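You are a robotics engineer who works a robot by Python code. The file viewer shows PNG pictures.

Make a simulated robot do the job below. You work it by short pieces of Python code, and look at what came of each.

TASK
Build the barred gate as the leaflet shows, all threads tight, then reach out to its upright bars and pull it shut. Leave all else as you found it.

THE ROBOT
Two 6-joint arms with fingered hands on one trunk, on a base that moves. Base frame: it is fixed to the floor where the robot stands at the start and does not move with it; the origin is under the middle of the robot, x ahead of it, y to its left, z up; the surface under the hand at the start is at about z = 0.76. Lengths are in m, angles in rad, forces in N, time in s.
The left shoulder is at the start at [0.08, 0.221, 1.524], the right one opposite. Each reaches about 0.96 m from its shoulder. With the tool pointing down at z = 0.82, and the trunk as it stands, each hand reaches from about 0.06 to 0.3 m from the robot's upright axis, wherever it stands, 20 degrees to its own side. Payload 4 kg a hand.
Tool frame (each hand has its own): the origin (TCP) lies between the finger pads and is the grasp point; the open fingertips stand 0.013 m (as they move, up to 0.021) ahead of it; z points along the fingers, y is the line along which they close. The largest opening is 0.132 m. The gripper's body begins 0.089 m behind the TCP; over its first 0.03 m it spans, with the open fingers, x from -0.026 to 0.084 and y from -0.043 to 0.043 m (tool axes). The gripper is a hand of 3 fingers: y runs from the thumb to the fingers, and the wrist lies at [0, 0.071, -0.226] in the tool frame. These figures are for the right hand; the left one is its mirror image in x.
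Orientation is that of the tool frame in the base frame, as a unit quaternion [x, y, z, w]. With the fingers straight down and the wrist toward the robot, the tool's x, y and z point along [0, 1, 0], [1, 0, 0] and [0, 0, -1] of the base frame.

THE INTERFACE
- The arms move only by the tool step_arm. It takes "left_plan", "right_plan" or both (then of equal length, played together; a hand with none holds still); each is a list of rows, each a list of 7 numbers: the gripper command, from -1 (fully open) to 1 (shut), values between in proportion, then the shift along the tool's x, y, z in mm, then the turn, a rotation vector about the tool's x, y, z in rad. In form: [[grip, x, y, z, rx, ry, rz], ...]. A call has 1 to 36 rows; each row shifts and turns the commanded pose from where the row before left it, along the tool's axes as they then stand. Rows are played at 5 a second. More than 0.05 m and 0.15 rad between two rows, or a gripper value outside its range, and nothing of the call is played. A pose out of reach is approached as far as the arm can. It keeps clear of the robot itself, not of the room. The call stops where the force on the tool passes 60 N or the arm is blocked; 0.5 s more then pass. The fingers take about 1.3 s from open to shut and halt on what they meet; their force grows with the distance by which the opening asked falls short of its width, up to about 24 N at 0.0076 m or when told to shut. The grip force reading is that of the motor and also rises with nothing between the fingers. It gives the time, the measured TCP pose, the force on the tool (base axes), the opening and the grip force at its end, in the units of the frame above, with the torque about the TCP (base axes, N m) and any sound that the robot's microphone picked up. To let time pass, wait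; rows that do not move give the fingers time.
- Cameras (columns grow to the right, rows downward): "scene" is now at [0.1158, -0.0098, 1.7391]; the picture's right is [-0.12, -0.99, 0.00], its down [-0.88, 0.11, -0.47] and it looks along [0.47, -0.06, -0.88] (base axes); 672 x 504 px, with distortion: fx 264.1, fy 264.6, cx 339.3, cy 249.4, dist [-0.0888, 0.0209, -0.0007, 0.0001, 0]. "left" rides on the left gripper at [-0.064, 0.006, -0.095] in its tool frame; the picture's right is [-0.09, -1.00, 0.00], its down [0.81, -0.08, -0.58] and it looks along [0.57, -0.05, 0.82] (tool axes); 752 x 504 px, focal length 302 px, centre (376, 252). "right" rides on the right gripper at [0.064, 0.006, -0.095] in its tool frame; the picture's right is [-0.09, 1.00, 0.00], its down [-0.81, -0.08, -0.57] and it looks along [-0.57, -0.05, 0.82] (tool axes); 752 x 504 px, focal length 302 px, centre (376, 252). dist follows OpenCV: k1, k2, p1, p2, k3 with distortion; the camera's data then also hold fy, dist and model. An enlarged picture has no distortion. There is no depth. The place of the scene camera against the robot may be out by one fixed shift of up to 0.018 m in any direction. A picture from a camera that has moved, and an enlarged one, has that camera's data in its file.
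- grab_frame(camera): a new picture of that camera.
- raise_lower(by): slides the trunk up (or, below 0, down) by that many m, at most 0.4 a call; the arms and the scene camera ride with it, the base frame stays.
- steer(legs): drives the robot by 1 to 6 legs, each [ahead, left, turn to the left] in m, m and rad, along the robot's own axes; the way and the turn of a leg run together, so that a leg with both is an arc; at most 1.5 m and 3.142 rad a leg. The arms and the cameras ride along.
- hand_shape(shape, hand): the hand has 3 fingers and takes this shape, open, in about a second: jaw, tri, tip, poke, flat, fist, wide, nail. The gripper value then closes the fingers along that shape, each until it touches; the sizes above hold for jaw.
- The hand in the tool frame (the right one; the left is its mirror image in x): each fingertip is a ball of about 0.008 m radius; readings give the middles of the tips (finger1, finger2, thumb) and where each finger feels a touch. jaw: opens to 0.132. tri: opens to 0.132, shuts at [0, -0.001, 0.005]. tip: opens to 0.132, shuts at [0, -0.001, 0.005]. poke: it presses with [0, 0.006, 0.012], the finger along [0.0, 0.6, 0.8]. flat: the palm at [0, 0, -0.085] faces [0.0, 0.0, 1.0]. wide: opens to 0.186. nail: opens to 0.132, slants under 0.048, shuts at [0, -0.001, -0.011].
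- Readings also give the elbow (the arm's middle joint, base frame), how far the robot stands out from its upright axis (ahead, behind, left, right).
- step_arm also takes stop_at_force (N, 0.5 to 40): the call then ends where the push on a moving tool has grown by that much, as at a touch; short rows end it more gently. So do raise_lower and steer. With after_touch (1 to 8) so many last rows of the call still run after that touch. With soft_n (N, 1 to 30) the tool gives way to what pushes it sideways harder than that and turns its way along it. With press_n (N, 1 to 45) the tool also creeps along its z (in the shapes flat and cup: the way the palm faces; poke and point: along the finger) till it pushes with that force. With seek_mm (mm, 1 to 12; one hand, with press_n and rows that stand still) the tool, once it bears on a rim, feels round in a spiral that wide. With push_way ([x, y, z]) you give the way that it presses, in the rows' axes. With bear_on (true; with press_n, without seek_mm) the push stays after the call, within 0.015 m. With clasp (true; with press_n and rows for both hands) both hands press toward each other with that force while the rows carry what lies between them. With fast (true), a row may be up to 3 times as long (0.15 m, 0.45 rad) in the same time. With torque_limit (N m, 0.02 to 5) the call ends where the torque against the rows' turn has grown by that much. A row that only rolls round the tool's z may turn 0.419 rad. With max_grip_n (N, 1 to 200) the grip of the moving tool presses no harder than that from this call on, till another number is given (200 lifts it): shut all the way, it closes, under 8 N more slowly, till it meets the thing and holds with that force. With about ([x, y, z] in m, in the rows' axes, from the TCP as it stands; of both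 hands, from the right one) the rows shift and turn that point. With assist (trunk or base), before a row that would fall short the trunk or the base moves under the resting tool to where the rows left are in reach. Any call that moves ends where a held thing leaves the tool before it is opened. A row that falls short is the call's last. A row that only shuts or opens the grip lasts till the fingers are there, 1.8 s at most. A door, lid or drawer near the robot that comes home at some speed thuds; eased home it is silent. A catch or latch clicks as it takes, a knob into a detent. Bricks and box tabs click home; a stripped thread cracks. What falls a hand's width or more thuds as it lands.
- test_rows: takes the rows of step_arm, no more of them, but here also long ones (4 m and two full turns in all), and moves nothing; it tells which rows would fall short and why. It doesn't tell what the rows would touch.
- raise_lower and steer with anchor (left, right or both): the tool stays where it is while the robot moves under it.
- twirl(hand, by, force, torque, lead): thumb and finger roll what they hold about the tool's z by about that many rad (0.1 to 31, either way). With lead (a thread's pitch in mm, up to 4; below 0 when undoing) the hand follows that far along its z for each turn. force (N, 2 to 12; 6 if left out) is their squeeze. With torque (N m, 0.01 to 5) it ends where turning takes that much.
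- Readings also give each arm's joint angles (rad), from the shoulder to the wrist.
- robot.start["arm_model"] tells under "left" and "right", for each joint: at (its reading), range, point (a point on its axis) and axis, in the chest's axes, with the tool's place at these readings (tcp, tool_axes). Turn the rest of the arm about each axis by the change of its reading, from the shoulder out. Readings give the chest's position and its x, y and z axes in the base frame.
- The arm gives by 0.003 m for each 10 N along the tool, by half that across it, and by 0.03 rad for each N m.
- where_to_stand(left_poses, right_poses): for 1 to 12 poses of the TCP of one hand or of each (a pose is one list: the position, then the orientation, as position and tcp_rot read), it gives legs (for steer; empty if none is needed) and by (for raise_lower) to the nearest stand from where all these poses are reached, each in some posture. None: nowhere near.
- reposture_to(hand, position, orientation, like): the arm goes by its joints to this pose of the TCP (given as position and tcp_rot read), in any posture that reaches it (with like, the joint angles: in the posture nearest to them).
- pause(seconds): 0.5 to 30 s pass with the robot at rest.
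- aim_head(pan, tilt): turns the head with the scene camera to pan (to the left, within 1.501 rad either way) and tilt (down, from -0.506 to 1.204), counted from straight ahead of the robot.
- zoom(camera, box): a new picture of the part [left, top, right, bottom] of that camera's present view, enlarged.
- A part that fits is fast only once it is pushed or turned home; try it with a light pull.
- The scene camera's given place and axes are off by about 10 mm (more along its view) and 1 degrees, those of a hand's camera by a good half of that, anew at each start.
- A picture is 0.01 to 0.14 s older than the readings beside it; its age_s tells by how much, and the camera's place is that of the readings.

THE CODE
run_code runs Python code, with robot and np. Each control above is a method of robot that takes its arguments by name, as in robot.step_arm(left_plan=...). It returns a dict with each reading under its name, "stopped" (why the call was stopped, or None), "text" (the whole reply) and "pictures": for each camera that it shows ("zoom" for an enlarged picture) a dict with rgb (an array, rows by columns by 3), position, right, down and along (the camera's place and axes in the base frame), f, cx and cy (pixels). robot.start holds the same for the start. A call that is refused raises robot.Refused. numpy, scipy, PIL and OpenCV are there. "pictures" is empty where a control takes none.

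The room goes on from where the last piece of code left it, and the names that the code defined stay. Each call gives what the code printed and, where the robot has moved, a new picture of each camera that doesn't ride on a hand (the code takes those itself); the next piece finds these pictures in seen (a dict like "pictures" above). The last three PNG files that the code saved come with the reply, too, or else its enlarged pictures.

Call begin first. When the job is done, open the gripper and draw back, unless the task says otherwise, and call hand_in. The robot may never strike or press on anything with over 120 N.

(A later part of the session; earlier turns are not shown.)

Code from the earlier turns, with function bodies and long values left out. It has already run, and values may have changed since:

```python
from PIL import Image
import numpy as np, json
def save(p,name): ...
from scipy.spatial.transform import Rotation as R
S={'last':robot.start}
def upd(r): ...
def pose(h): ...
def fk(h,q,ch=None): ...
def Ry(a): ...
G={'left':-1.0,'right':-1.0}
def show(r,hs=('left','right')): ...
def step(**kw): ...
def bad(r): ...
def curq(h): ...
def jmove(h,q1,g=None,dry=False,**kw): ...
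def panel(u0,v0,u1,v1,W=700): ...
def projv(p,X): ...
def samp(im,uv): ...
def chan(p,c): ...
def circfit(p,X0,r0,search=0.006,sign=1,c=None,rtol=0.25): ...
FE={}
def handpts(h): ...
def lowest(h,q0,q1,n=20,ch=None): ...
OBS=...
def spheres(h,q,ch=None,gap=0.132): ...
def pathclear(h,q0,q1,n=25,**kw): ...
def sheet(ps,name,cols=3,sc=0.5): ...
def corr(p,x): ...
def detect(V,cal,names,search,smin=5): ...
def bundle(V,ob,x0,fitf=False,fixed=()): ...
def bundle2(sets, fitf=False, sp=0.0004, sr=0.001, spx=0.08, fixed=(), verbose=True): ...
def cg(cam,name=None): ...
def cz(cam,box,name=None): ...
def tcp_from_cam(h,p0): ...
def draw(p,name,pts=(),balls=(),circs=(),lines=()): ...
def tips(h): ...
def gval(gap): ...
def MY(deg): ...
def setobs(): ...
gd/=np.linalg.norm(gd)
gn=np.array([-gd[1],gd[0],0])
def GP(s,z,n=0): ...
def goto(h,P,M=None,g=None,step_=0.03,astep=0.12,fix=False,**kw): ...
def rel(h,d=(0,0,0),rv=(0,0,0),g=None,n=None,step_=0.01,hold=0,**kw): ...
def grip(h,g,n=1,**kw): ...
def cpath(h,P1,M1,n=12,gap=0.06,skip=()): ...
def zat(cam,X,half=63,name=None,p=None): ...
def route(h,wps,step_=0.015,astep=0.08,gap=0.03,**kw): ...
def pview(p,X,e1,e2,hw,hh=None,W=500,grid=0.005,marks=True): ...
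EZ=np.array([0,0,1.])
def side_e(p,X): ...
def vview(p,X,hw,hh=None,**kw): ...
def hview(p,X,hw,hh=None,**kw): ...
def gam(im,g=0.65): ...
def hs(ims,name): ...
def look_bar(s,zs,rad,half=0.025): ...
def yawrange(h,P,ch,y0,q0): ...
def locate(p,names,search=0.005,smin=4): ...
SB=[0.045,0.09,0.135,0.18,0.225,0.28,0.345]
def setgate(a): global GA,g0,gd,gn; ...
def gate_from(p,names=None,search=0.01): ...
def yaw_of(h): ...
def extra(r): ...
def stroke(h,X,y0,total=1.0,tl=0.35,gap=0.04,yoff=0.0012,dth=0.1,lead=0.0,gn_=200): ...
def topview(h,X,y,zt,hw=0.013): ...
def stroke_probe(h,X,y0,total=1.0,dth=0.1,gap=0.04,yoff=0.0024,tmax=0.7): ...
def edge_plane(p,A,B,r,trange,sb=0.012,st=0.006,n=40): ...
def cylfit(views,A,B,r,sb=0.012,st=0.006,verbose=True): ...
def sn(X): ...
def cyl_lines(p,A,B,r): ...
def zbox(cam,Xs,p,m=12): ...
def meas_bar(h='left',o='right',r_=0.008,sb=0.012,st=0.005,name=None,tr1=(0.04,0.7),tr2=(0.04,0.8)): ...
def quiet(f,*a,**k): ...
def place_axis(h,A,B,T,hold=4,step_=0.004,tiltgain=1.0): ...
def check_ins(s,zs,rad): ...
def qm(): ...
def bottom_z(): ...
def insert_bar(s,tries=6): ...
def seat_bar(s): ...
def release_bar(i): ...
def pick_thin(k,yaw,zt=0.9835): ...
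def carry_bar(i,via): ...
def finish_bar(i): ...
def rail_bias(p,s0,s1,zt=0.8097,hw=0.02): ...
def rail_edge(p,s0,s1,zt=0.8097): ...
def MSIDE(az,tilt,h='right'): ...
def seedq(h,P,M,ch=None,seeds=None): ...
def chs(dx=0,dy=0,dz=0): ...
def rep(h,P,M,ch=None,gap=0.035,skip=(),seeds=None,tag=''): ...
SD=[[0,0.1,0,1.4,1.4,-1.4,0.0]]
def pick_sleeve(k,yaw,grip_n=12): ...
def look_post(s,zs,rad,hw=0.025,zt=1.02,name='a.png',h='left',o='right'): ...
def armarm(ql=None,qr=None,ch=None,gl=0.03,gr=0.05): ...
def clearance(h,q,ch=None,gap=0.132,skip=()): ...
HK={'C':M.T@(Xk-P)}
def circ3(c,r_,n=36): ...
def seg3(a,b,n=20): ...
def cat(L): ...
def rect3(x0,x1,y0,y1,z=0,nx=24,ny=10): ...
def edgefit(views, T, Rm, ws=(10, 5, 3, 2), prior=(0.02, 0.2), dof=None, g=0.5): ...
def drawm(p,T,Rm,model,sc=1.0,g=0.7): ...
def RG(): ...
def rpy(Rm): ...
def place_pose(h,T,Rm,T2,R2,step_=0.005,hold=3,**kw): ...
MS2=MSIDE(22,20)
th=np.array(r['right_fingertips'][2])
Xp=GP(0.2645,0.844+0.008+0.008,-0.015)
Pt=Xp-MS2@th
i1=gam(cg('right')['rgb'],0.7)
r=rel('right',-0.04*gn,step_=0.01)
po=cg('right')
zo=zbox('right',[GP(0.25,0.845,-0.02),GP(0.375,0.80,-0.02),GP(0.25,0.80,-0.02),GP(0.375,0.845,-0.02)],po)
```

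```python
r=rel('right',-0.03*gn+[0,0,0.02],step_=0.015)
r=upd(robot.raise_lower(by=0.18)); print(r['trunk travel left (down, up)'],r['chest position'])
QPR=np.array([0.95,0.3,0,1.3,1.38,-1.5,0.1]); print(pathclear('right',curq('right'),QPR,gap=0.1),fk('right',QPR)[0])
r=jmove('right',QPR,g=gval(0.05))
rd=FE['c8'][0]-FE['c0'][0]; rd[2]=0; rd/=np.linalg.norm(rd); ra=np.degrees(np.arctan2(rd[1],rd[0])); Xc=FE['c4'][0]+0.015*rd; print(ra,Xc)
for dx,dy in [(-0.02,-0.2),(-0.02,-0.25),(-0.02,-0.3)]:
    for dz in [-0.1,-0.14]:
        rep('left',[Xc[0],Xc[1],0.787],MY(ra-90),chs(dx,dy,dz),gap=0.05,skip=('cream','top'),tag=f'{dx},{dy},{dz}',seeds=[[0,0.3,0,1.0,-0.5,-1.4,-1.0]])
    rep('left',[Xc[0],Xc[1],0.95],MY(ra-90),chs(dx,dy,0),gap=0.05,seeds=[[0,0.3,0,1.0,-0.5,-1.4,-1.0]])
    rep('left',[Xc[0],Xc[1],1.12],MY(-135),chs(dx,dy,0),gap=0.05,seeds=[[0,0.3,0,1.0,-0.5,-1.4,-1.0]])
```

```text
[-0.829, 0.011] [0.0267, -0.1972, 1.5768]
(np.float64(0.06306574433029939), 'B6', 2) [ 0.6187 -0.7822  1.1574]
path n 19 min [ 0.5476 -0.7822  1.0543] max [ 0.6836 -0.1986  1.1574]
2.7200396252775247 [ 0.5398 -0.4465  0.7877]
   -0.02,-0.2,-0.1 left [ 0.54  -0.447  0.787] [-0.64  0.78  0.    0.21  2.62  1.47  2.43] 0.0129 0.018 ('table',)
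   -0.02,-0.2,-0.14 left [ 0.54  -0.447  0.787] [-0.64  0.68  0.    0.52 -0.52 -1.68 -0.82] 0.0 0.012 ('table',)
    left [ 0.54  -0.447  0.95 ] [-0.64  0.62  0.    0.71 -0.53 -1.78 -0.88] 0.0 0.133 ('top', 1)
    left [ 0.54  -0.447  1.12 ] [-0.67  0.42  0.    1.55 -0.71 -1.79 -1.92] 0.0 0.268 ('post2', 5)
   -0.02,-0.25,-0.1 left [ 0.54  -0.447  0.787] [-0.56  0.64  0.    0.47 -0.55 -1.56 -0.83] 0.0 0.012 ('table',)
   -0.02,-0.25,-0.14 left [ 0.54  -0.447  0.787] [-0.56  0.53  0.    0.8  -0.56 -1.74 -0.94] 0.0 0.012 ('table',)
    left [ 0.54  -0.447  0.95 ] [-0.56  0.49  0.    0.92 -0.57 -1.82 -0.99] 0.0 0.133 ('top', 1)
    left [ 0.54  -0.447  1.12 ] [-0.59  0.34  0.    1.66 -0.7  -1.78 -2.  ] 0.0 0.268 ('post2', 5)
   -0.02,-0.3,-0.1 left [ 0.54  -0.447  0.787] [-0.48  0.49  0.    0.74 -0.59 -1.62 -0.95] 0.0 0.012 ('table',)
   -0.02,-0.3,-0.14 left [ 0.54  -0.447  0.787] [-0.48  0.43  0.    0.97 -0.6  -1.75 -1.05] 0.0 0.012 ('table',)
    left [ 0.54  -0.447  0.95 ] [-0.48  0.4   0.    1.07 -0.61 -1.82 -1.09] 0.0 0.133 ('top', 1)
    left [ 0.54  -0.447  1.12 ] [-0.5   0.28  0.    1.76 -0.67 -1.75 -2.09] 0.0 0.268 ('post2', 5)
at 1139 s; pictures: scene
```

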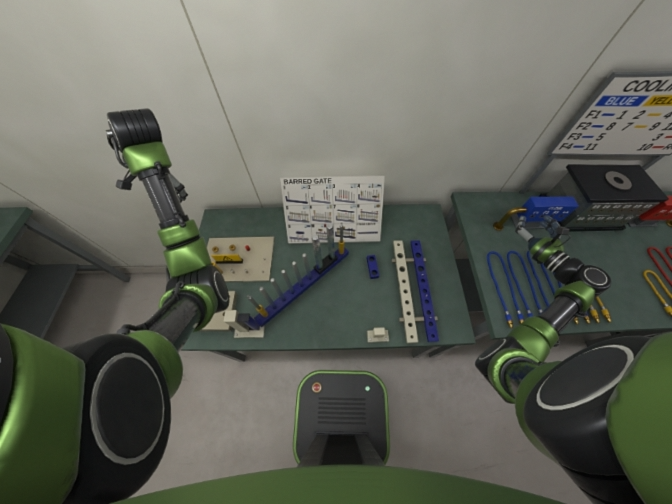

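```python
r=route('left',[([0.55,0.0,1.22],-135)],step_=0.035,astep=0.12,gap=0.044)
r=upd(robot.steer(legs=[[-0.02,-0.3,0]])); print(r['robot x, y, heading'],r['stopped'])
r=route('left',[([Xc[0],Xc[1],1.08],-120),([Xc[0],Xc[1],0.96],ra-90)],step_=0.03,astep=0.12,gap=0.05); show(r)
r=grip('left',gval(0.05))
p=cg('left'); locate(p,[f'c{i}' for i in range(9)]); save(p,'a.png'); pc1=p
```

```text
[0.0089, -0.5026, 0.007] None
t 1148.2 stopped None
  left [ 0.5404 -0.4464  0.962 ] F [-0.5, -0.3, 0.4] M [0.01, -0.01, 0.01] gap 0.0439 gf 0.0 q [-0.48  0.38  0.    1.14 -0.61 -1.86 -1.12]
  right [ 0.6057 -1.0844  1.1555] F [0.6, 0.3, -0.6] M [0.05, 0.02, 0.05] gap 0.0502 gf 0.0 q [ 0.95  0.29  0.    1.32  1.38 -1.5   0.11]
  >> left joints allow a turn about the tool's z of: [1.745, -0.349]
   c3 off mm [-1.9  2.1] dia 16.8 10.0 0.04
   c4 off mm [-1.8  2.2] dia 16.7 9.3 0.09
   c5 off mm [-1.7  2.2] dia 16.8 8.6 0.06
   c6 off mm [-1.7  2.2] dia 25.6 8.2 0.07
   c7 off mm [-1.7  2.1] dia 25.3 7.9 0.07
   c8 off mm [-1.4  2.3] dia 11.7 7.7 0.03
at 1149 s; pictures: scene, a.png
```

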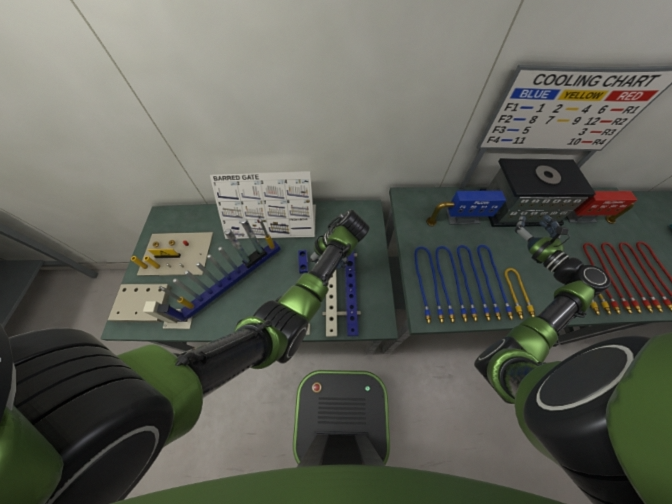

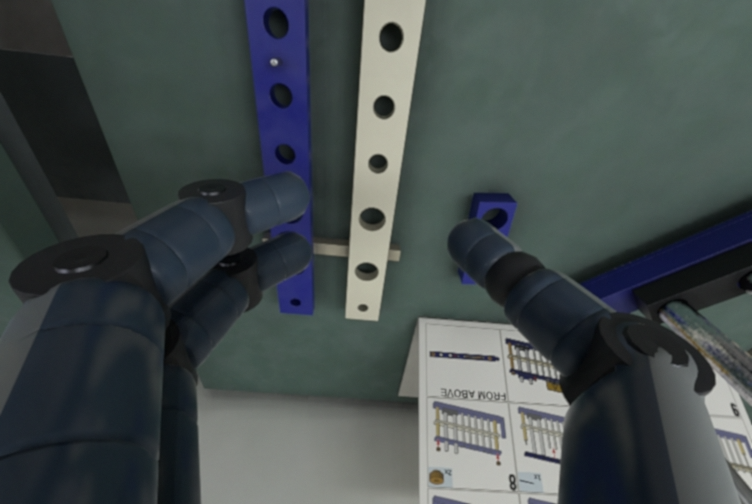

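```python
rn=np.array([-rd[1],rd[0],0]); X0=FE['c4'][0]+[-0.0018,0.0022,0]-0.18*rd
z=zbox('left',[X0+0.13*rd+0.03*rn,X0+0.13*rd-0.1*rn,X0+0.43*rd-0.1*rn,X0+0.43*rd+0.03*rn],p,5)
hs([gam(pview(z,X0+0.28*rd-0.03*rn,rd,rn,0.16,0.06,W=1280,grid=0.01),0.7)],'a.png')
```

```text
at 1149 s; pictures: a.png
```

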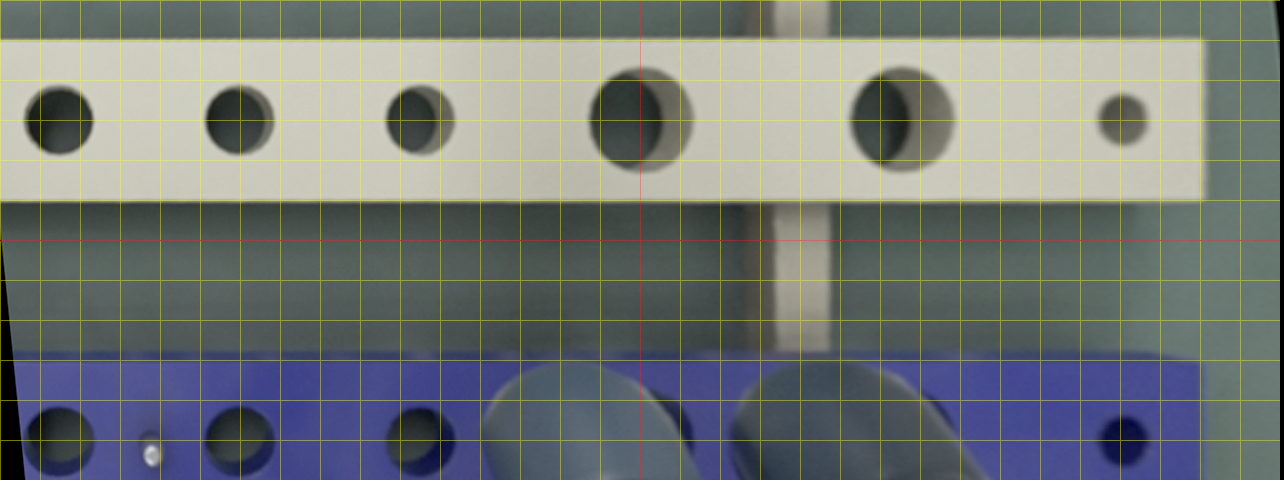

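```python
def rail_model(pins=False,small=0.0066):
    L=rect3(-0.02,0.42,-0.02,0.02,nx=70,ny=10)
    for s_,rr in zip([0,0.045,0.09,0.135,0.18,0.225,0.28,0.345,0.4],[small]+[0.0086]*5+[0.0131]*2+[small]): L.append(circ3([s_,0,0],rr,20))
    return cat(L)
MRAIL=rail_model()
def pick_rail(X0,rd,sg=0.196):
    ra=np.degrees(np.arctan2(rd[1],rd[0])); M=MY(ra-90); tgt=X0+sg*rd+0.0005*M[:,1]; tgt[2]=0.7858
    r=goto('left',tgt+[0,0,0.03],M,g=gval(0.056),step_=0.015); r=goto('left',tgt,M,step_=0.004,stop_at_force=3)
    if bad(r): show(r,['left']); return None
    r=goto('left',tgt,M); r=grip('left',1,max_grip_n=20); r=grip('left',1,n=3); show(r,['left']); print(r['left_fingertips'])
    P,M=pose('left'); HK['C']=M.T@(X0-P); HK['R']=M.T@np.array([rd,[-rd[1],rd[0],0],EZ]).T
    r=rel('left',[0,0,0.012],step_=0.002); r=rel('left',[0,0,0.02],step_=0.005,hold=4); show(r,['left'])
    return r
r=upd(robot.raise_lower(by=-0.11))
p=cg('left'); Rr=np.array([rd,rn,EZ]).T; T,Rm,st=edgefit([(p,MRAIL)],X0,Rr,ws=(6,3,2),dof=[1,1,1,0,0,1]); print(T,X0,np.degrees(np.arctan2(Rm[1,0],Rm[0,0])),st)
r=pick_rail(T,Rm[:,0])
p=cg('left'); P,M=pose('left'); T,Rm,st=edgefit([(p,MRAIL)],P+M@HK['C'],M@HK['R'],ws=(12,6,3,2)); print(T,np.degrees(R.from_matrix(Rr.T@Rm).as_rotvec()),st)
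HK['C']=M.T@(T-P); HK['R']=M.T@Rm
hs([drawm(p,T,Rm,MRAIL,g=1)],'a.png')
```

```text
[ 0.3429 -0.4541  0.7886] [ 0.3432 -0.4536  0.7877] 2.71951009946908 (226, 0.22, 0.96)
t 1157.4 stopped None
  left [ 0.5384 -0.4456  0.7862] F [0.5, 0.5, 0.1] M [-0.04, 0.04, 0.02] gap 0.036 gf 20.4 q [-0.48  0.44  0.    0.86 -0.59 -1.67 -0.99]
  >> left joints allow a turn about the tool's z of: [1.745, -4.189]
[[-0.012, 0.0261, 0.0049], [0.0116, 0.0262, 0.0051], [0.0005, -0.025, 0.0032]]
t 1160.8 stopped None
  left [ 0.5389 -0.4458  0.8191] F [-0.1, 1.1, -6.3] M [-0.01, 0.03, -0.01] gap 0.0358 gf 20.0 q [-0.48  0.39  0.    1.03 -0.6  -1.78 -1.06]
  >> left joints allow a turn about the tool's z of: [1.745, -4.189]
[ 0.3439 -0.4536  0.8224] [ 0.8909  0.196  -0.0124] (216, 0.22, 0.94)
at 1161 s; pictures: scene, a.png
```

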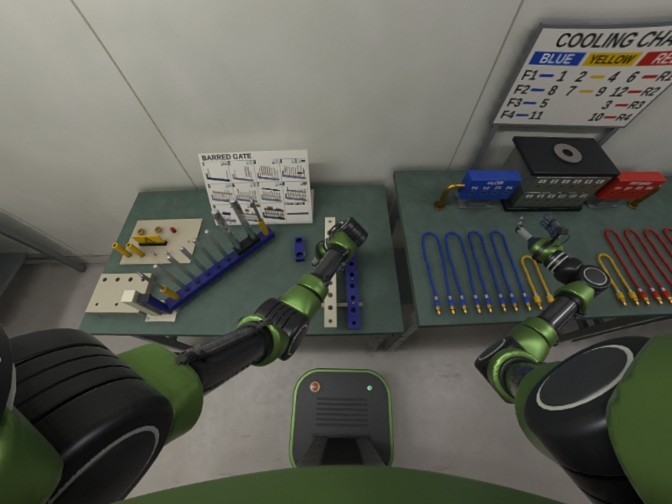

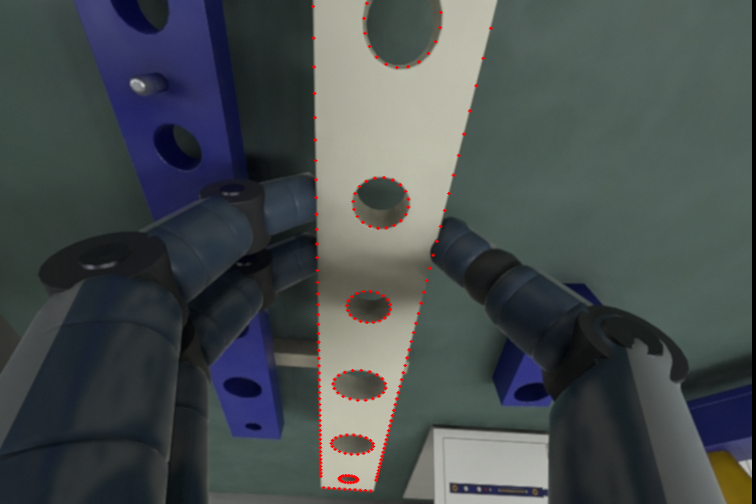

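```python
r=upd(robot.raise_lower(by=0.11))
r=route('left',[([0.54,-0.446,0.99],-100),([0.54,-0.43,1.125],-135.5)],step_=0.012,astep=0.05,gap=0.04); show(r,['left']); print(r['left_elbow'])
def held_pose(model,ws=(8,4,2),h='left',p=None):
    p=p or cg(h); P,M=pose(h); T,Rm,st=edgefit([(p,model)],P+M@HK['C'],M@HK['R'],ws=ws)
    HK['C']=M.T@(T-P); HK['R']=M.T@Rm; print('held: s,n',sn(T)*1000,'z',round(T[2],4),'rpy',rpy(Rm),st,'in hand',np.degrees(R.from_matrix(HK['R']@np.diag([1,-1,-1.])).as_rotvec())); return T,Rm,p
T,Rm,p=held_pose(MRAIL)
if abs(rpy(Rm)[1])<2.5:
    r=upd(robot.steer(legs=[[0.0,0.3,0]])); print(r['robot x, y, heading'],r['stopped'])
    T,Rm,p=held_pose(MRAIL); show(r)
```

```text
t 1167.6 stopped None
  left [ 0.5411 -0.4297  1.1242] F [-0.2, -0.9, -5.6] M [-0.01, 0.02, 0.04] gap 0.036 gf 19.8 q [-0.46  0.25  0.    1.82 -0.66 -1.74 -2.13]
  >> left joints allow a turn about the tool's z of: [0.873, -0.349]
[0.203, -0.3366, 1.2201]
held: s,n [ 276.5204 -279.9584] z 1.1263 rpy [ 0.7235  0.3119 -0.0756] (217, 0.16, 0.98) in hand [ 0.8018 -0.717   0.1942]
[0.0041, -0.207, 0.006] None
held: s,n [ 63.4068 -76.083 ] z 1.1295 rpy [0.8913 0.7124 0.0105] (217, 0.17, 0.94) in hand [ 0.8027 -0.9237  0.0022]
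t 1169.8 stopped None
  left [ 0.5381 -0.1358  1.124 ] F [0.2, -0.5, -5.6] M [0.05, 0.02, -0.03] gap 0.036 gf 20.0 q [-0.46  0.25  0.    1.82 -0.66 -1.75 -2.13]
  right [ 0.6033 -0.792   1.1546] F [0.4, 0.2, 1.0] M [-0.04, -0.01, 0.06] gap 0.0502 gf 0.1 q [ 0.95  0.29  0.    1.32  1.38 -1.5   0.11]
at 1170 s; pictures: scene
```

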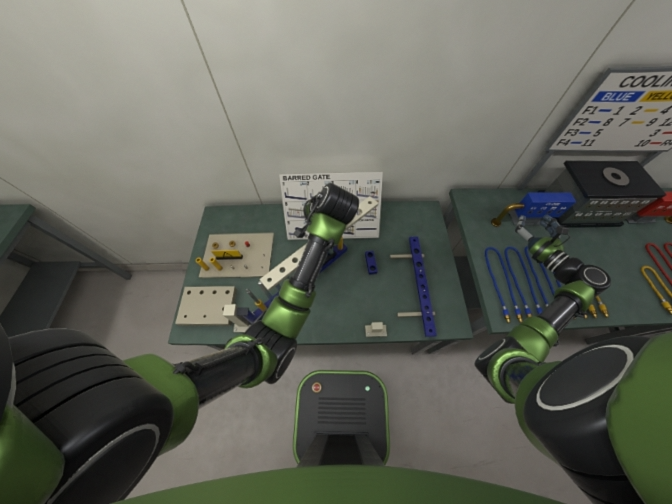

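```python
del OBS['cream']
MS=MSIDE(44.5,8); Pob=GP(0.23,1.03,-0.22)
q=rep('right',Pob,MS,gap=0.132,seeds=SD); c=pathclear('right',curq('right'),q,gap=0.132); print(c,armarm(qr=q,gr=0.132))
T0_=T.copy(); OBS['held']=(T-0.02*Rm[:,0],T+0.42*Rm[:,0],0.022); print(pathclear('right',curq('right'),q,gap=0.132)); c=pathclear('right',curq('right'),q,gap=0.132); del OBS['held']
if c[0]>0.02:
    r=jmove('right',q,g=-1)
ph=cg('left'); po=cg('right')
TOPS=[(0,1.023,0.003)]+[(s_,1.007,0.005) for s_ in SB[:5]]+[(0.28,1.0615,0.0095),(0.345,1.0615,0.0095),(0.4,1.023,0.003)]
hs([draw(p_,None,circs=[(GP(s_,z_),r_) for s_,z_,r_ in TOPS]) for p_ in (ph,po)],'a.png')
```

```text
right [ 0.414 -0.215  1.03 ] [-0.02 -0.35  0.    1.59  1.5  -1.42 -0.23] 0.0 0.166 ('stop', 17)
(np.float64(0.16644552819684796), 'stop', 17) (0.121, [0, 0])
(np.float64(0.10624452535580586), 'held', 2)
path n 19 min [ 0.414  -0.7912  1.03  ] max [ 0.6258 -0.2151  1.1551]
at 1175 s; pictures: scene, a.png
```

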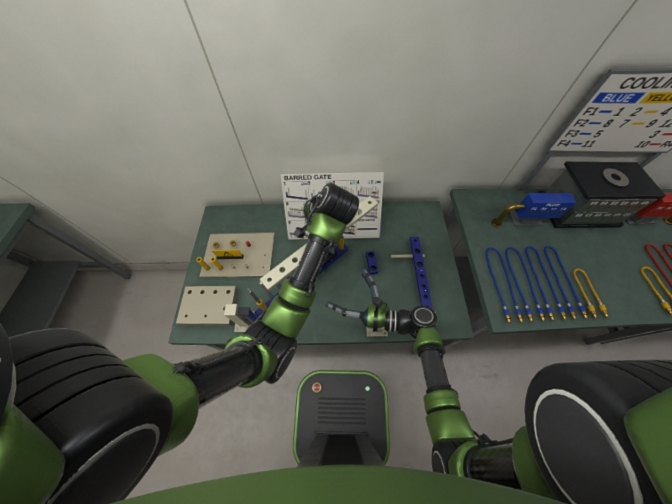

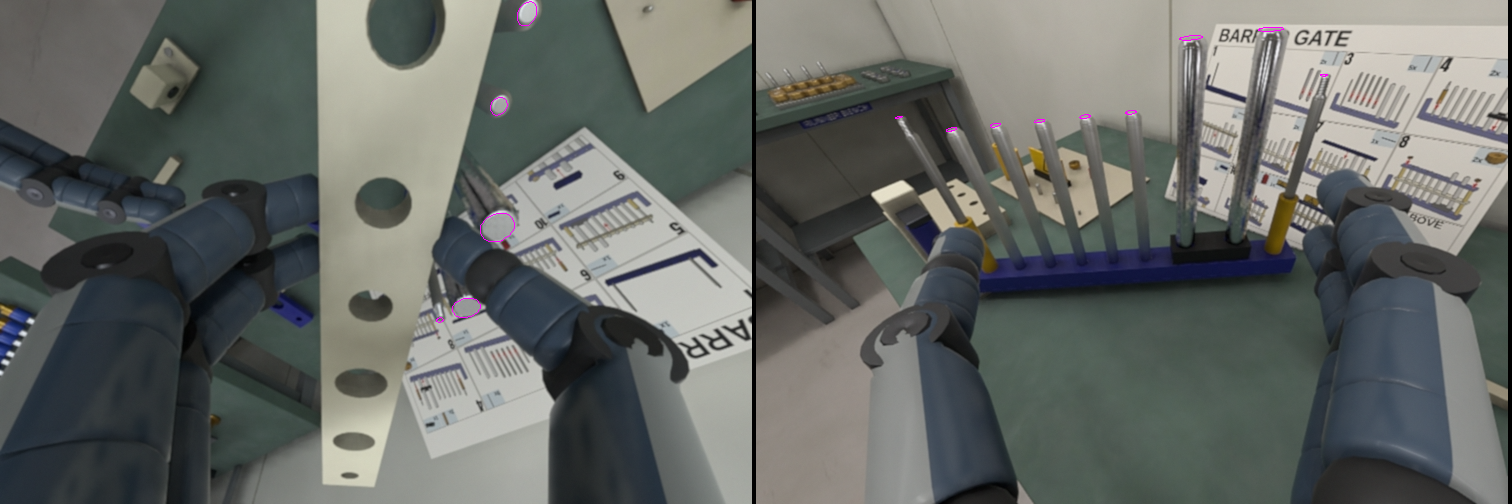

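```python
def tops_meas(h,ph,idx=range(9)):
    out={}
    for i in idx:
        s_,z_,r_=TOPS[i]; X=GP(s_,z_); uv=projv(ph,X)
        if not(15<uv[0]<737 and 12<uv[1]<492): continue
        z=zat(h,X,63,p=ph); C,rr,sc_,e=circfit(z,X,r_,0.004,sign=-1,rtol=0.1); out[i]=C
        print('  ',i,'ds,dn',np.round((sn(C)-[s_,0])*1000,1),'dia',round(rr*2000,1),round(sc_,1),round(e,2))
    return out
r=rel('right',[0,0,0.035],step_=0.02)
o1=tops_meas('left',ph)
r=rel('left',-0.19*gd,step_=0.012,hold=2); ph=cg('left'); o2=tops_meas('left',ph)
hs([draw(ph,None,circs=[(GP(s_,z_),r_) for s_,z_,r_ in TOPS])],'a.png'); show(r,['left'])
```

```text
4 ds,dn [-1.2  0.3] dia 9.3 9.2 0.57
   5 ds,dn [-1.4  0.6] dia 9.5 8.2 0.44
   6 ds,dn [-1.7  0.8] dia 19.2 7.2 2.45
   7 ds,dn [-2.1  0.9] dia 19.6 6.5 1.47
   8 ds,dn [ 4.2 -1.9] dia 6.1 3.1 0.97
   0 ds,dn [-1.   0.1] dia 6.0 9.2 0.12
   1 ds,dn [-1.3 -0.3] dia 9.8 8.2 0.86
   2 ds,dn [-1.1 -0. ] dia 10.3 7.9 0.44
   3 ds,dn [3.1 0.8] dia 10.5 1.5 1.23
   4 ds,dn [-1.6  0.1] dia 10.7 7.9 0.54
   5 ds,dn [-2.  -0.2] dia 10.0 5.7 0.75
   6 ds,dn [-4.2 -0.8] dia 18.5 4.4 1.17
   7 ds,dn [-4.1  0.2] dia 20.6 3.0 1.42
   8 ds,dn [ 2.9 -3. ] dia 5.2 2.6 0.7
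t 1180.2 stopped None
  left [0.4043 0.0052 1.125 ] F [-0.6, -0.1, -6.1] M [0.02, -0.03, -0.01] gap 0.0352 gf 19.3 q [-0.24 -0.19  0.    2.32 -0.57 -1.69 -2.33]
  >> left joints allow a turn about the tool's z of: [0.698, -0.524]
at 1180 s; pictures: scene, a.png
```

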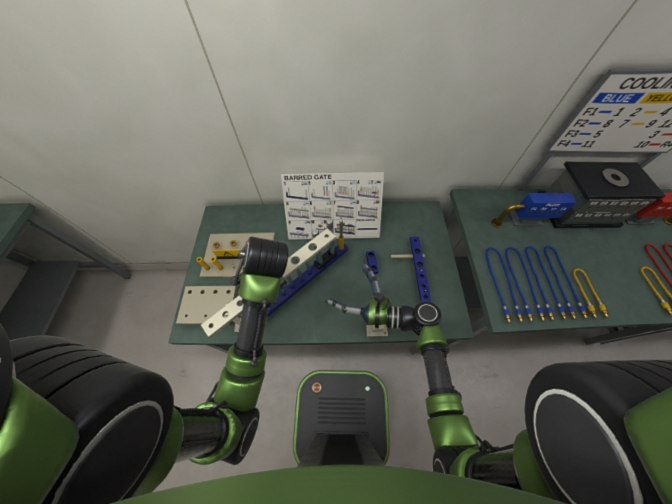

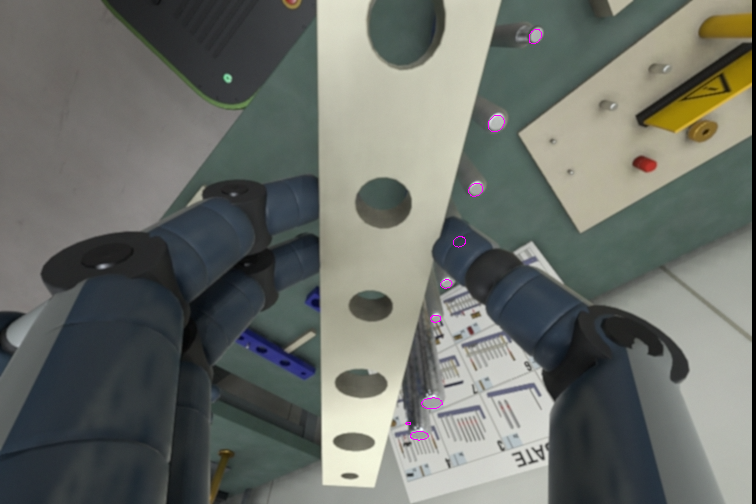

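```python
T,Rm,ph=held_pose(MRAIL)
r=place_pose('left',T,Rm,GP(-0.0012,1.10,0.0003),RG(),step_=0.01)
T,Rm,ph=held_pose(MRAIL,ws=(4,2))
r=place_pose('left',T,Rm,GP(-0.0012,1.0825,0.0003),RG(),step_=0.004)
T,Rm,ph=held_pose(MRAIL,ws=(4,2)); po=cg('right')
def side_strip(po,s0,s1,zc,hh=0.035,W=1400,n=0):
    z=zbox('right',[GP(s0,zc+hh,n),GP(s1,zc+hh,n),GP(s0,zc-hh,n),GP(s1,zc-hh,n)],po,4)
    return pview(z,GP((s0+s1)/2,zc,n),gd,EZ,(s1-s0)/2,hh,W=W,grid=0.01)
a=side_strip(po,-0.03,0.21,1.05,0.05,1200); b=side_strip(po,0.19,0.43,1.05,0.05,1200)
Image.fromarray(np.vstack([a,b])).save('a.png'); save(ph,'b.png')
```

```text
held: s,n [-129.368   -72.4471] z 1.1263 rpy [-0.0289  0.2146  0.0127] (217, 0.24, 0.97) in hand [ 0.0494 -0.6203 -0.0024]
held: s,n [-0.6274 -0.3447] z 1.1005 rpy [-0.1145  0.3589  0.0651] (217, 0.15, 0.97) in hand [-0.036  -0.7646 -0.0552]
held: s,n [-1.5119 -0.9971] z 1.0829 rpy [-0.0206  0.0402 -0.0351] (217, 0.21, 0.95) in hand [-0.287  -0.6741  0.0457]
at 1186 s; pictures: scene, a.png, b.png
```

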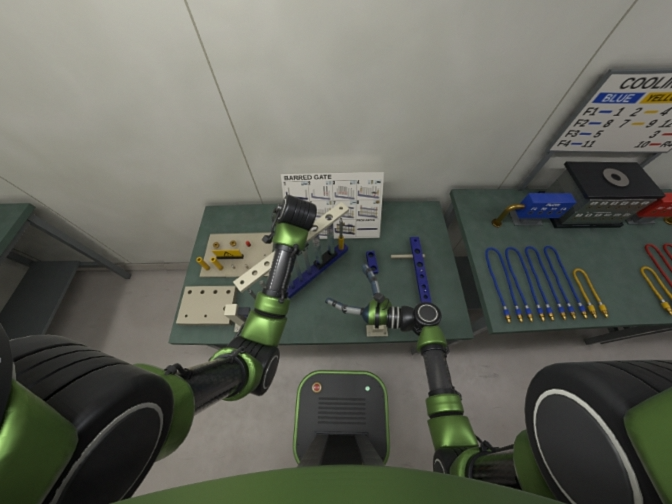

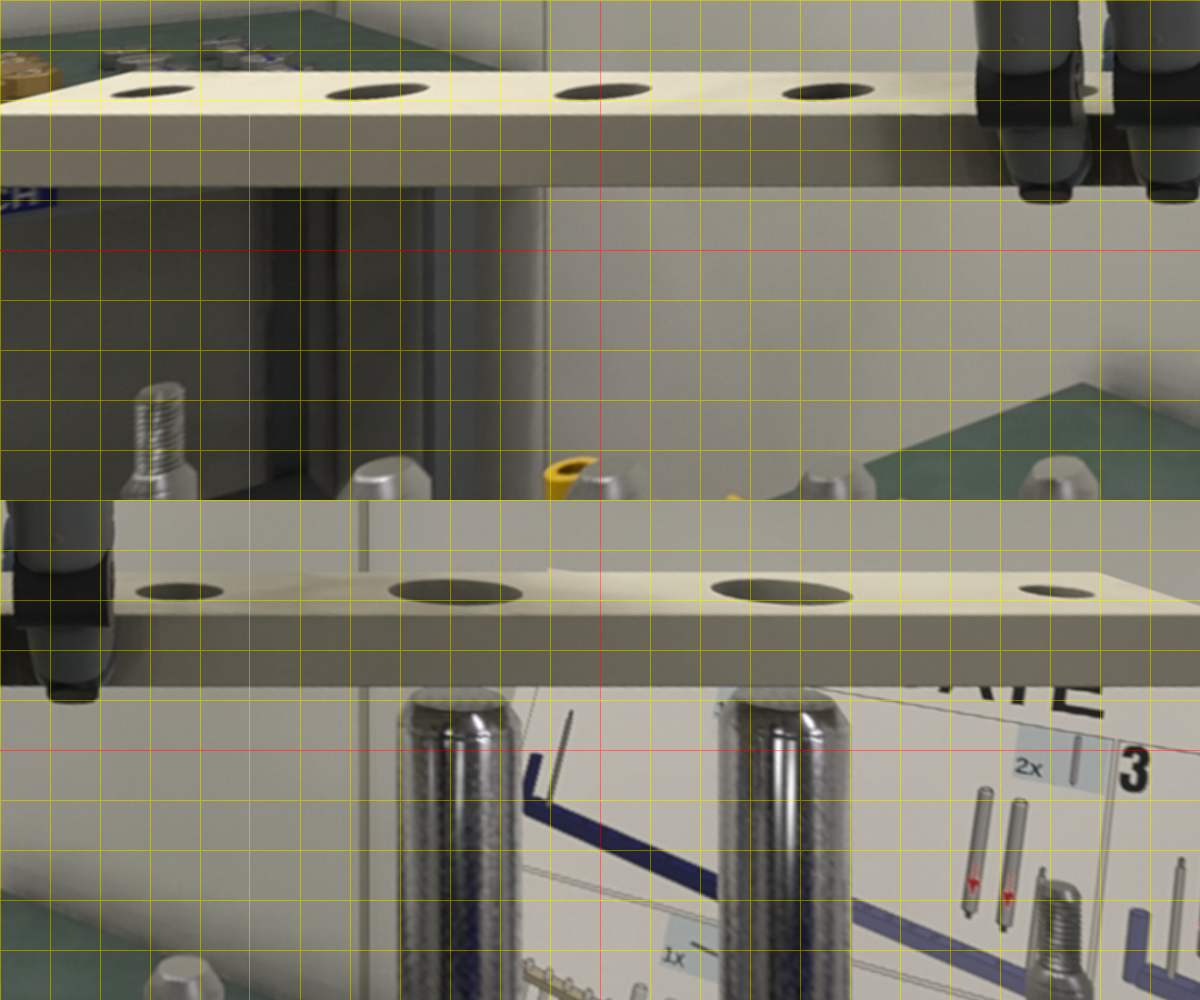

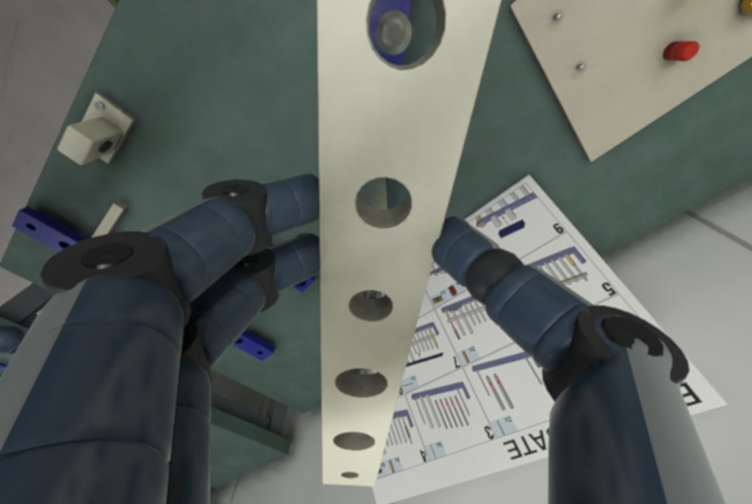

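```python
r=rel('left',0.0007*gd+0.0014*gn,n=1,hold=2)
r=rel('left',[0,0,-0.040],step_=0.0015,stop_at_force=4); show(r,['left'])
T,Rm,ph=held_pose(MRAIL,ws=(4,2)); po=cg('right')
a=side_strip(po,-0.03,0.21,1.025,0.035,1200); b=side_strip(po,0.19,0.43,1.025,0.035,1200)
Image.fromarray(np.vstack([a,b])).save('a.png')
```

```text
t 1192.1 stopped None
  left [ 0.5469 -0.0354  1.0405] F [-1.1, 0.3, -5.6] M [-0.01, 0.04, -0.01] gap 0.0351 gf 19.8 q [-0.25  0.12  0.    1.73 -0.58 -1.45 -2.16]
  >> left joints allow a turn about the tool's z of: [0.698, -0.873]
held: s,n [-1.7719  0.3101] z 1.0419 rpy [0.3886 0.0022 0.0491] (208, 0.2, 0.87) in hand [ 0.1228 -0.6354  0.1135]
at 1192 s; pictures: scene, a.png
```

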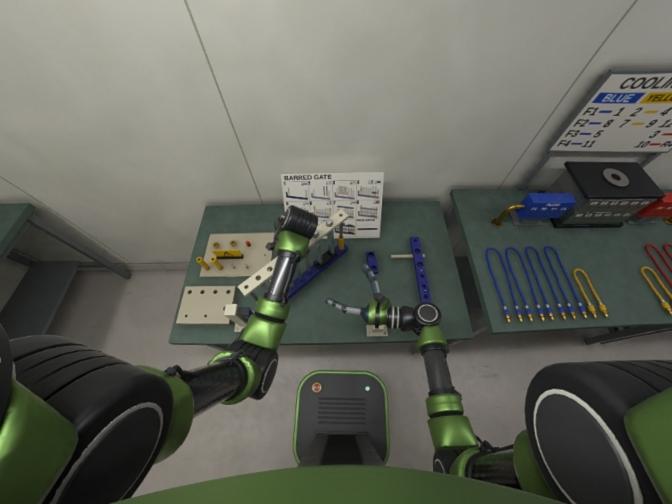

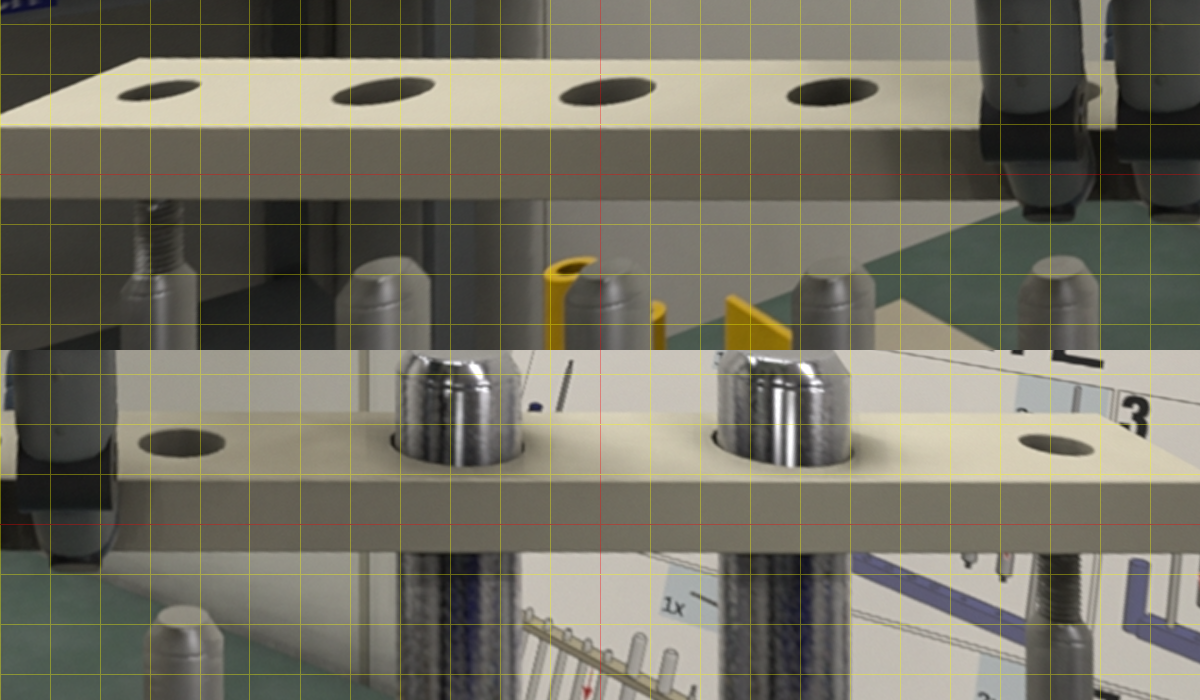

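```python
r=rel('left',[0,0,-0.05],step_=0.0015,stop_at_force=5); show(r,['left'])
T,Rm,ph=held_pose(MRAIL,ws=(4,2)); po=cg('right')
a=side_strip(po,-0.03,0.43,1.0,0.05,1400)
Image.fromarray(a).save('a.png')
```

```text
t 1199.1 stopped None
  left [ 0.5476 -0.036   0.9911] F [-1.5, -0.3, -2.7] M [0.01, 0.05, 0.01] gap 0.0352 gf 20.0 q [-0.25  0.11  0.    1.6  -0.6  -1.34 -2.09]
  >> left joints allow a turn about the tool's z of: [0.698, -1.222]
held: s,n [-0.8532 -0.0495] z 0.9943 rpy [-0.1286  0.4417  0.2932] (198, 0.55, 0.57) in hand [-0.3931 -1.0763 -0.2823]
at 1199 s; pictures: scene, a.png
```

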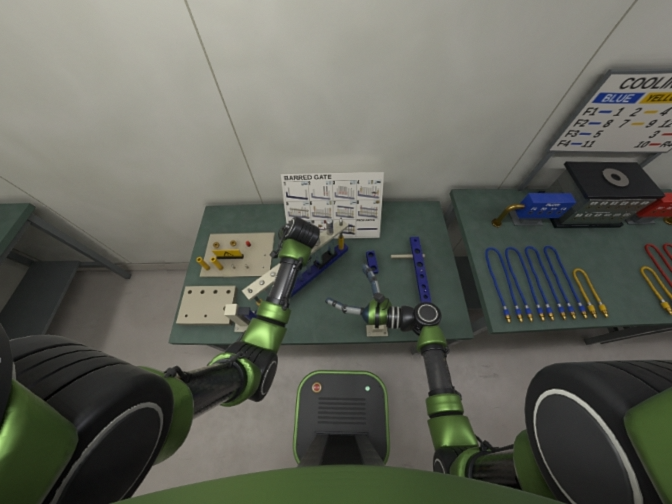

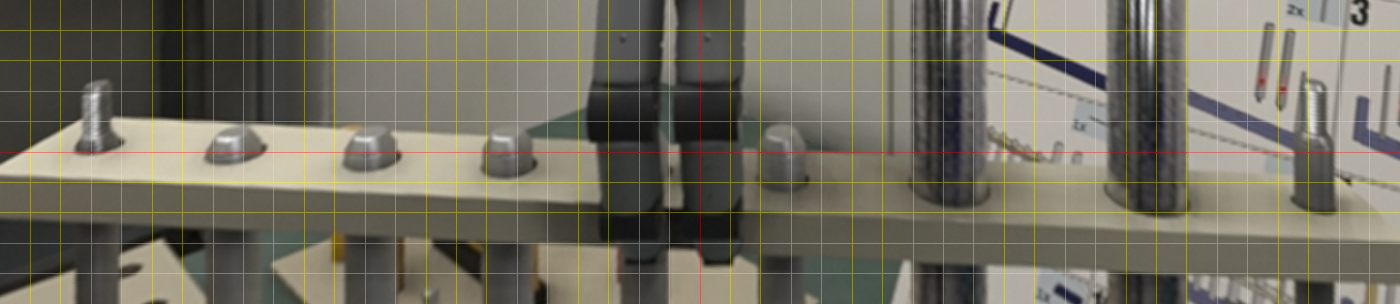

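```python
MRS=cat([seg3([-0.02,-0.02,0],[0.17,-0.02,0],30),seg3([0.23,-0.02,0],[0.42,-0.02,0],30),seg3([-0.02,-0.02,-0.0135],[0.17,-0.02,-0.0135],30),seg3([0.23,-0.02,-0.0135],[0.42,-0.02,-0.0135],30),seg3([-0.02,0.02,0],[0.17,0.02,0],30),seg3([0.23,0.02,0],[0.42,0.02,0],30)])
RS={'z':0.993,'p':2.9}
def side_pose(po=None,name=None,ws=(5,3,2)):
    po=po or cg('right'); best=None
    for dz in (0,-0.004,0.004):
      for dp in (0,-1.2,1.2):
        Rm=RG()@Ry(np.radians(RS['p']+dp)); T=GP(0.2,RS['z']+dz)-0.2*Rm[:,0]
        T,Rm,st=edgefit([(po,MRS)],T,Rm,ws=ws,dof=[0,0,1,0,1,0],g=0.7)
        if best is None or st[0]*st[2]>best[2][0]*best[2][2]: best=(T,Rm,st)
    T,Rm,st=best; RS['z']=(T+0.2*Rm[:,0])[2]; RS['p']=rpy(Rm)[1]
    print('side: mid z',round(RS['z'],4),'pitch',round(RS['p'],2),st,'F',S['last']['left_force'],'M',S['last']['left_moment'])
    if name: hs([drawm(po,T,Rm,MRS,g=0.9)],name)
    return T,Rm
side_pose()
for i in range(3):
    a=np.radians(RS['p'])*(0.5 if i==0 else 0.9)
    if abs(RS['p'])<0.4: break
    r=rel('left',[0,0,0.0005],-a*gn,n=4,hold=2); RS['p']-=np.degrees(a)*0.7; side_pose(name='a.png')
```

```text
side: mid z 0.9924 pitch 2.8 (180, 0.15, 0.92) F [-1.5, -0.3, -2.7] M [0.01, 0.05, 0.01]
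side: mid z 0.99 pitch 1.02 (180, 0.17, 0.89) F [-2.1, -0.6, -4.6] M [0.04, 0.02, 0.0]
side: mid z 0.9908 pitch 0.81 (179, 0.22, 0.89) F [-1.4, 0.1, -5.0] M [0.01, -0.01, -0.01]
side: mid z 0.9909 pitch 0.19 (180, 0.2, 0.89) F [-1.1, 0.3, -4.9] M [0.04, 0.05, -0.03]
at 1203 s; pictures: scene, a.png
```

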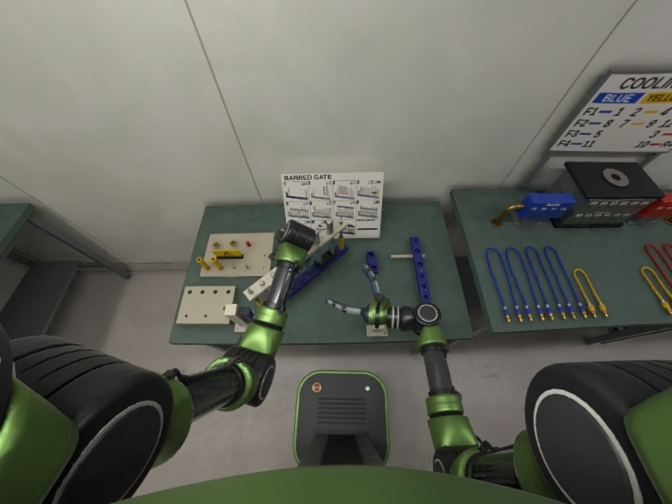

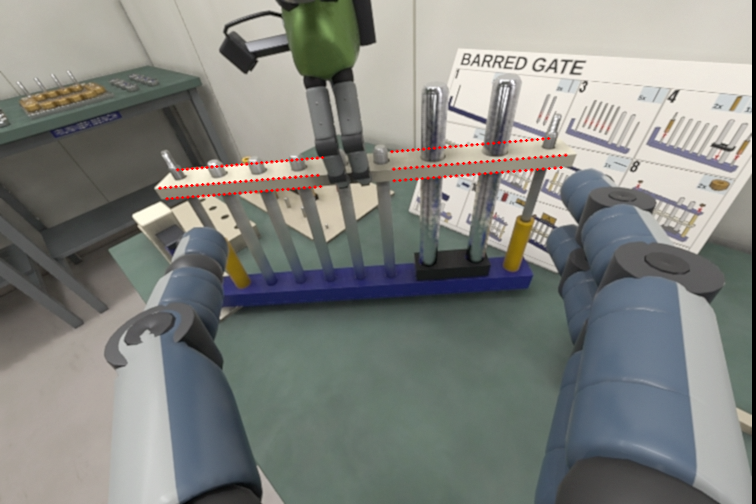

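```python
while pose('left')[0][2]>0.936:
    d=min(0.012,pose('left')[0][2]-0.934); z0=pose('left')[0][2]
    r=rel('left',[0,0,-d],step_=0.0015,stop_at_force=4); RS['z']-=z0-pose('left')[0][2]; side_pose(name='a.png')
    if bad(r): show(r,['left']); break
    if abs(RS['p'])>0.8:
        a=np.radians(RS['p'])*0.7; r=rel('left',[0,0,0.0005],-a*gn,n=4,hold=2); RS['p']*=0.3; side_pose(name='a.png')
print(pose('left')[0],rpy(pose('left')[1]@np.diag([1,-1,-1.])))
```

```text
side: mid z 0.9807 pitch 2.82 (179, 0.18, 0.89) F [-2.0, 2.8, -3.0] M [0.08, 0.06, 0.0]
t 1205.3 stopped stopped in row 8 (left hand): the force on the tool changed by as much as was asked; the commanded pose now lies on the row's line, as far along as the tool got
  left [ 0.5466 -0.036   0.981 ] F [-2.0, 2.8, -3.0] M [0.08, 0.06, 0.0] gap 0.0351 gf 19.6 q [-0.24  0.08  0.    1.61 -0.57 -1.27 -2.05]
  >> left joints allow a turn about the tool's z of: [0.698, -1.222] | stopped in row 8 (left hand): the force on the tool changed by as much as was asked; the commanded pose now lies on the row's line, as far along as the tool got
[ 0.5466 -0.036   0.981 ] [-0.104  -3.8967  0.1162]
at 1205 s; pictures: scene, a.png
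```

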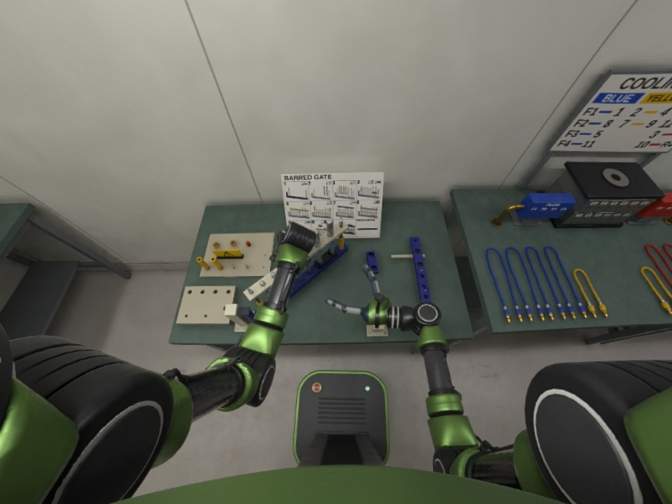

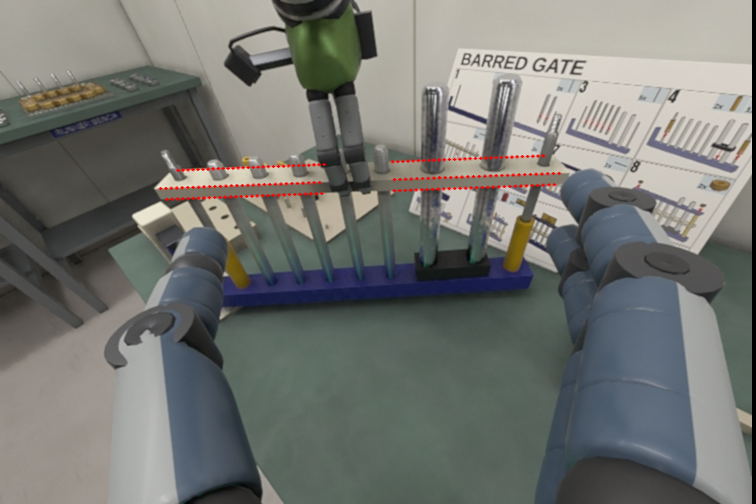

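```python
def fmean(h='left',n=5):
    r=grip(h,G[h],n=n); F=np.array(r[h+'_force']); return np.array([F@gd,F@gn,F[2]])
def null_force(bias_s=0.0):
    for i in range(4):
        F=fmean(); print('   F s,n,z',F)
        if abs(F[0]-bias_s)<0.7 and abs(F[1])<0.9: break
        rel('left',np.clip((F[0]-bias_s)/6000,-0.0006,0.0006)*gd+np.clip(F[1]/6000,-0.0005,0.0005)*gn,n=1)
r=rel('left',[0,0,0.004],-np.radians(1.0)*gn,n=4,hold=2); RS['z']+=0.004; RS['p']=1.5; side_pose()
null_force(); side_pose()
for i in range(2):
    if abs(RS['p'])>0.5:
        a=np.radians(RS['p'])*0.8; r=rel('left',[0,0,0.0003],-a*gn,n=4,hold=2); RS['p']*=0.3; side_pose()
null_force()
z0=pose('left')[0][2]; r=rel('left',[0,0,-0.005],step_=0.001,stop_at_force=4); RS['z']-=z0-pose('left')[0][2]; side_pose(name='a.png'); print(fmean())
print(pose('left')[0],rpy(pose('left')[1]@np.diag([1,-1,-1.])))
```

```text
side: mid z 0.9847 pitch 1.64 (180, 0.2, 0.88) F [-3.3, 2.6, -4.6] M [0.05, 0.05, 0.03]
   F s,n,z [-3.7577  1.0246 -5.8   ]
   F s,n,z [-1.9771 -0.3018 -5.    ]
   F s,n,z [-0.5602 -0.5711 -5.4   ]
side: mid z 0.9842 pitch 1.74 (180, 0.2, 0.87) F [-0.8, 0.0, -5.4] M [0.05, 0.04, 0.01]
side: mid z 0.9847 pitch 1.52 (179, 0.21, 0.88) F [-1.6, 0.5, -4.4] M [0.04, 0.06, 0.0]
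side: mid z 0.9845 pitch -0.27 (179, 0.18, 0.91) F [-1.0, 1.3, -4.9] M [0.06, 0.05, -0.01]
   F s,n,z [-0.8485 -0.0081 -4.4   ]
   F s,n,z [-0.9967  0.6976 -5.8   ]
   F s,n,z [-0.5011  0.6316 -5.1   ]
side: mid z 0.98 pitch -0.27 (177, 0.27, 0.9) F [-1.4, 2.2, -5.1] M [0.04, 0.04, 0.01]
[-1.9084 -0.089  -5.    ]
[ 0.547  -0.0362  0.9799] [ 0.1259 -7.4068  0.1776]
at 1220 s; pictures: scene, a.png
```

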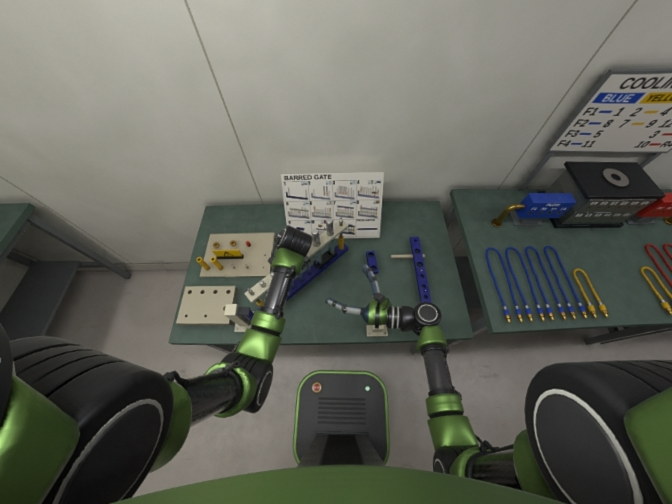

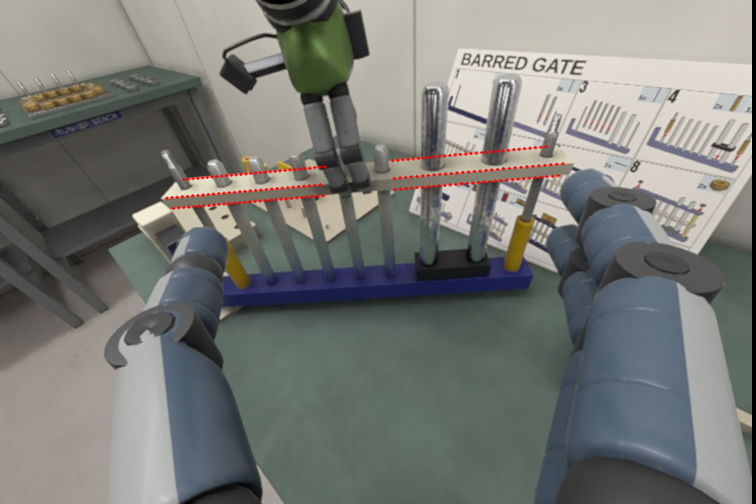

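```python
def lower_rail(zend,stepz=0.006):
    while pose('left')[0][2]>zend+0.001:
        quiet(null_force,0.3)
        d=min(stepz,pose('left')[0][2]-zend); z0=pose('left')[0][2]
        r=rel('left',[0,0,-d],step_=0.001,stop_at_force=4); RS['z']-=z0-pose('left')[0][2]; side_pose(name='a.png')
        if bad(r) or abs(RS['p'])>1.6: show(r,['left']); return False
    return True
ok=lower_rail(0.944); print(ok,pose('left')[0])
```

```text
side: mid z 0.9735 pitch -1.76 (176, 0.25, 0.91) F [-0.3, 0.3, -5.5] M [0.03, 0.01, 0.0]
t 1227.4 stopped None
  left [ 0.5487 -0.0343  0.9724] F [-0.3, 0.3, -5.5] M [0.03, 0.01, 0.0] gap 0.0345 gf 19.6 q [-0.22  0.05  0.    1.62 -0.55 -1.2  -2.03]
  >> left joints allow a turn about the tool's z of: [0.698, -1.396]
False [ 0.5487 -0.0343  0.9724]
at 1227 s; pictures: scene, a.png
```

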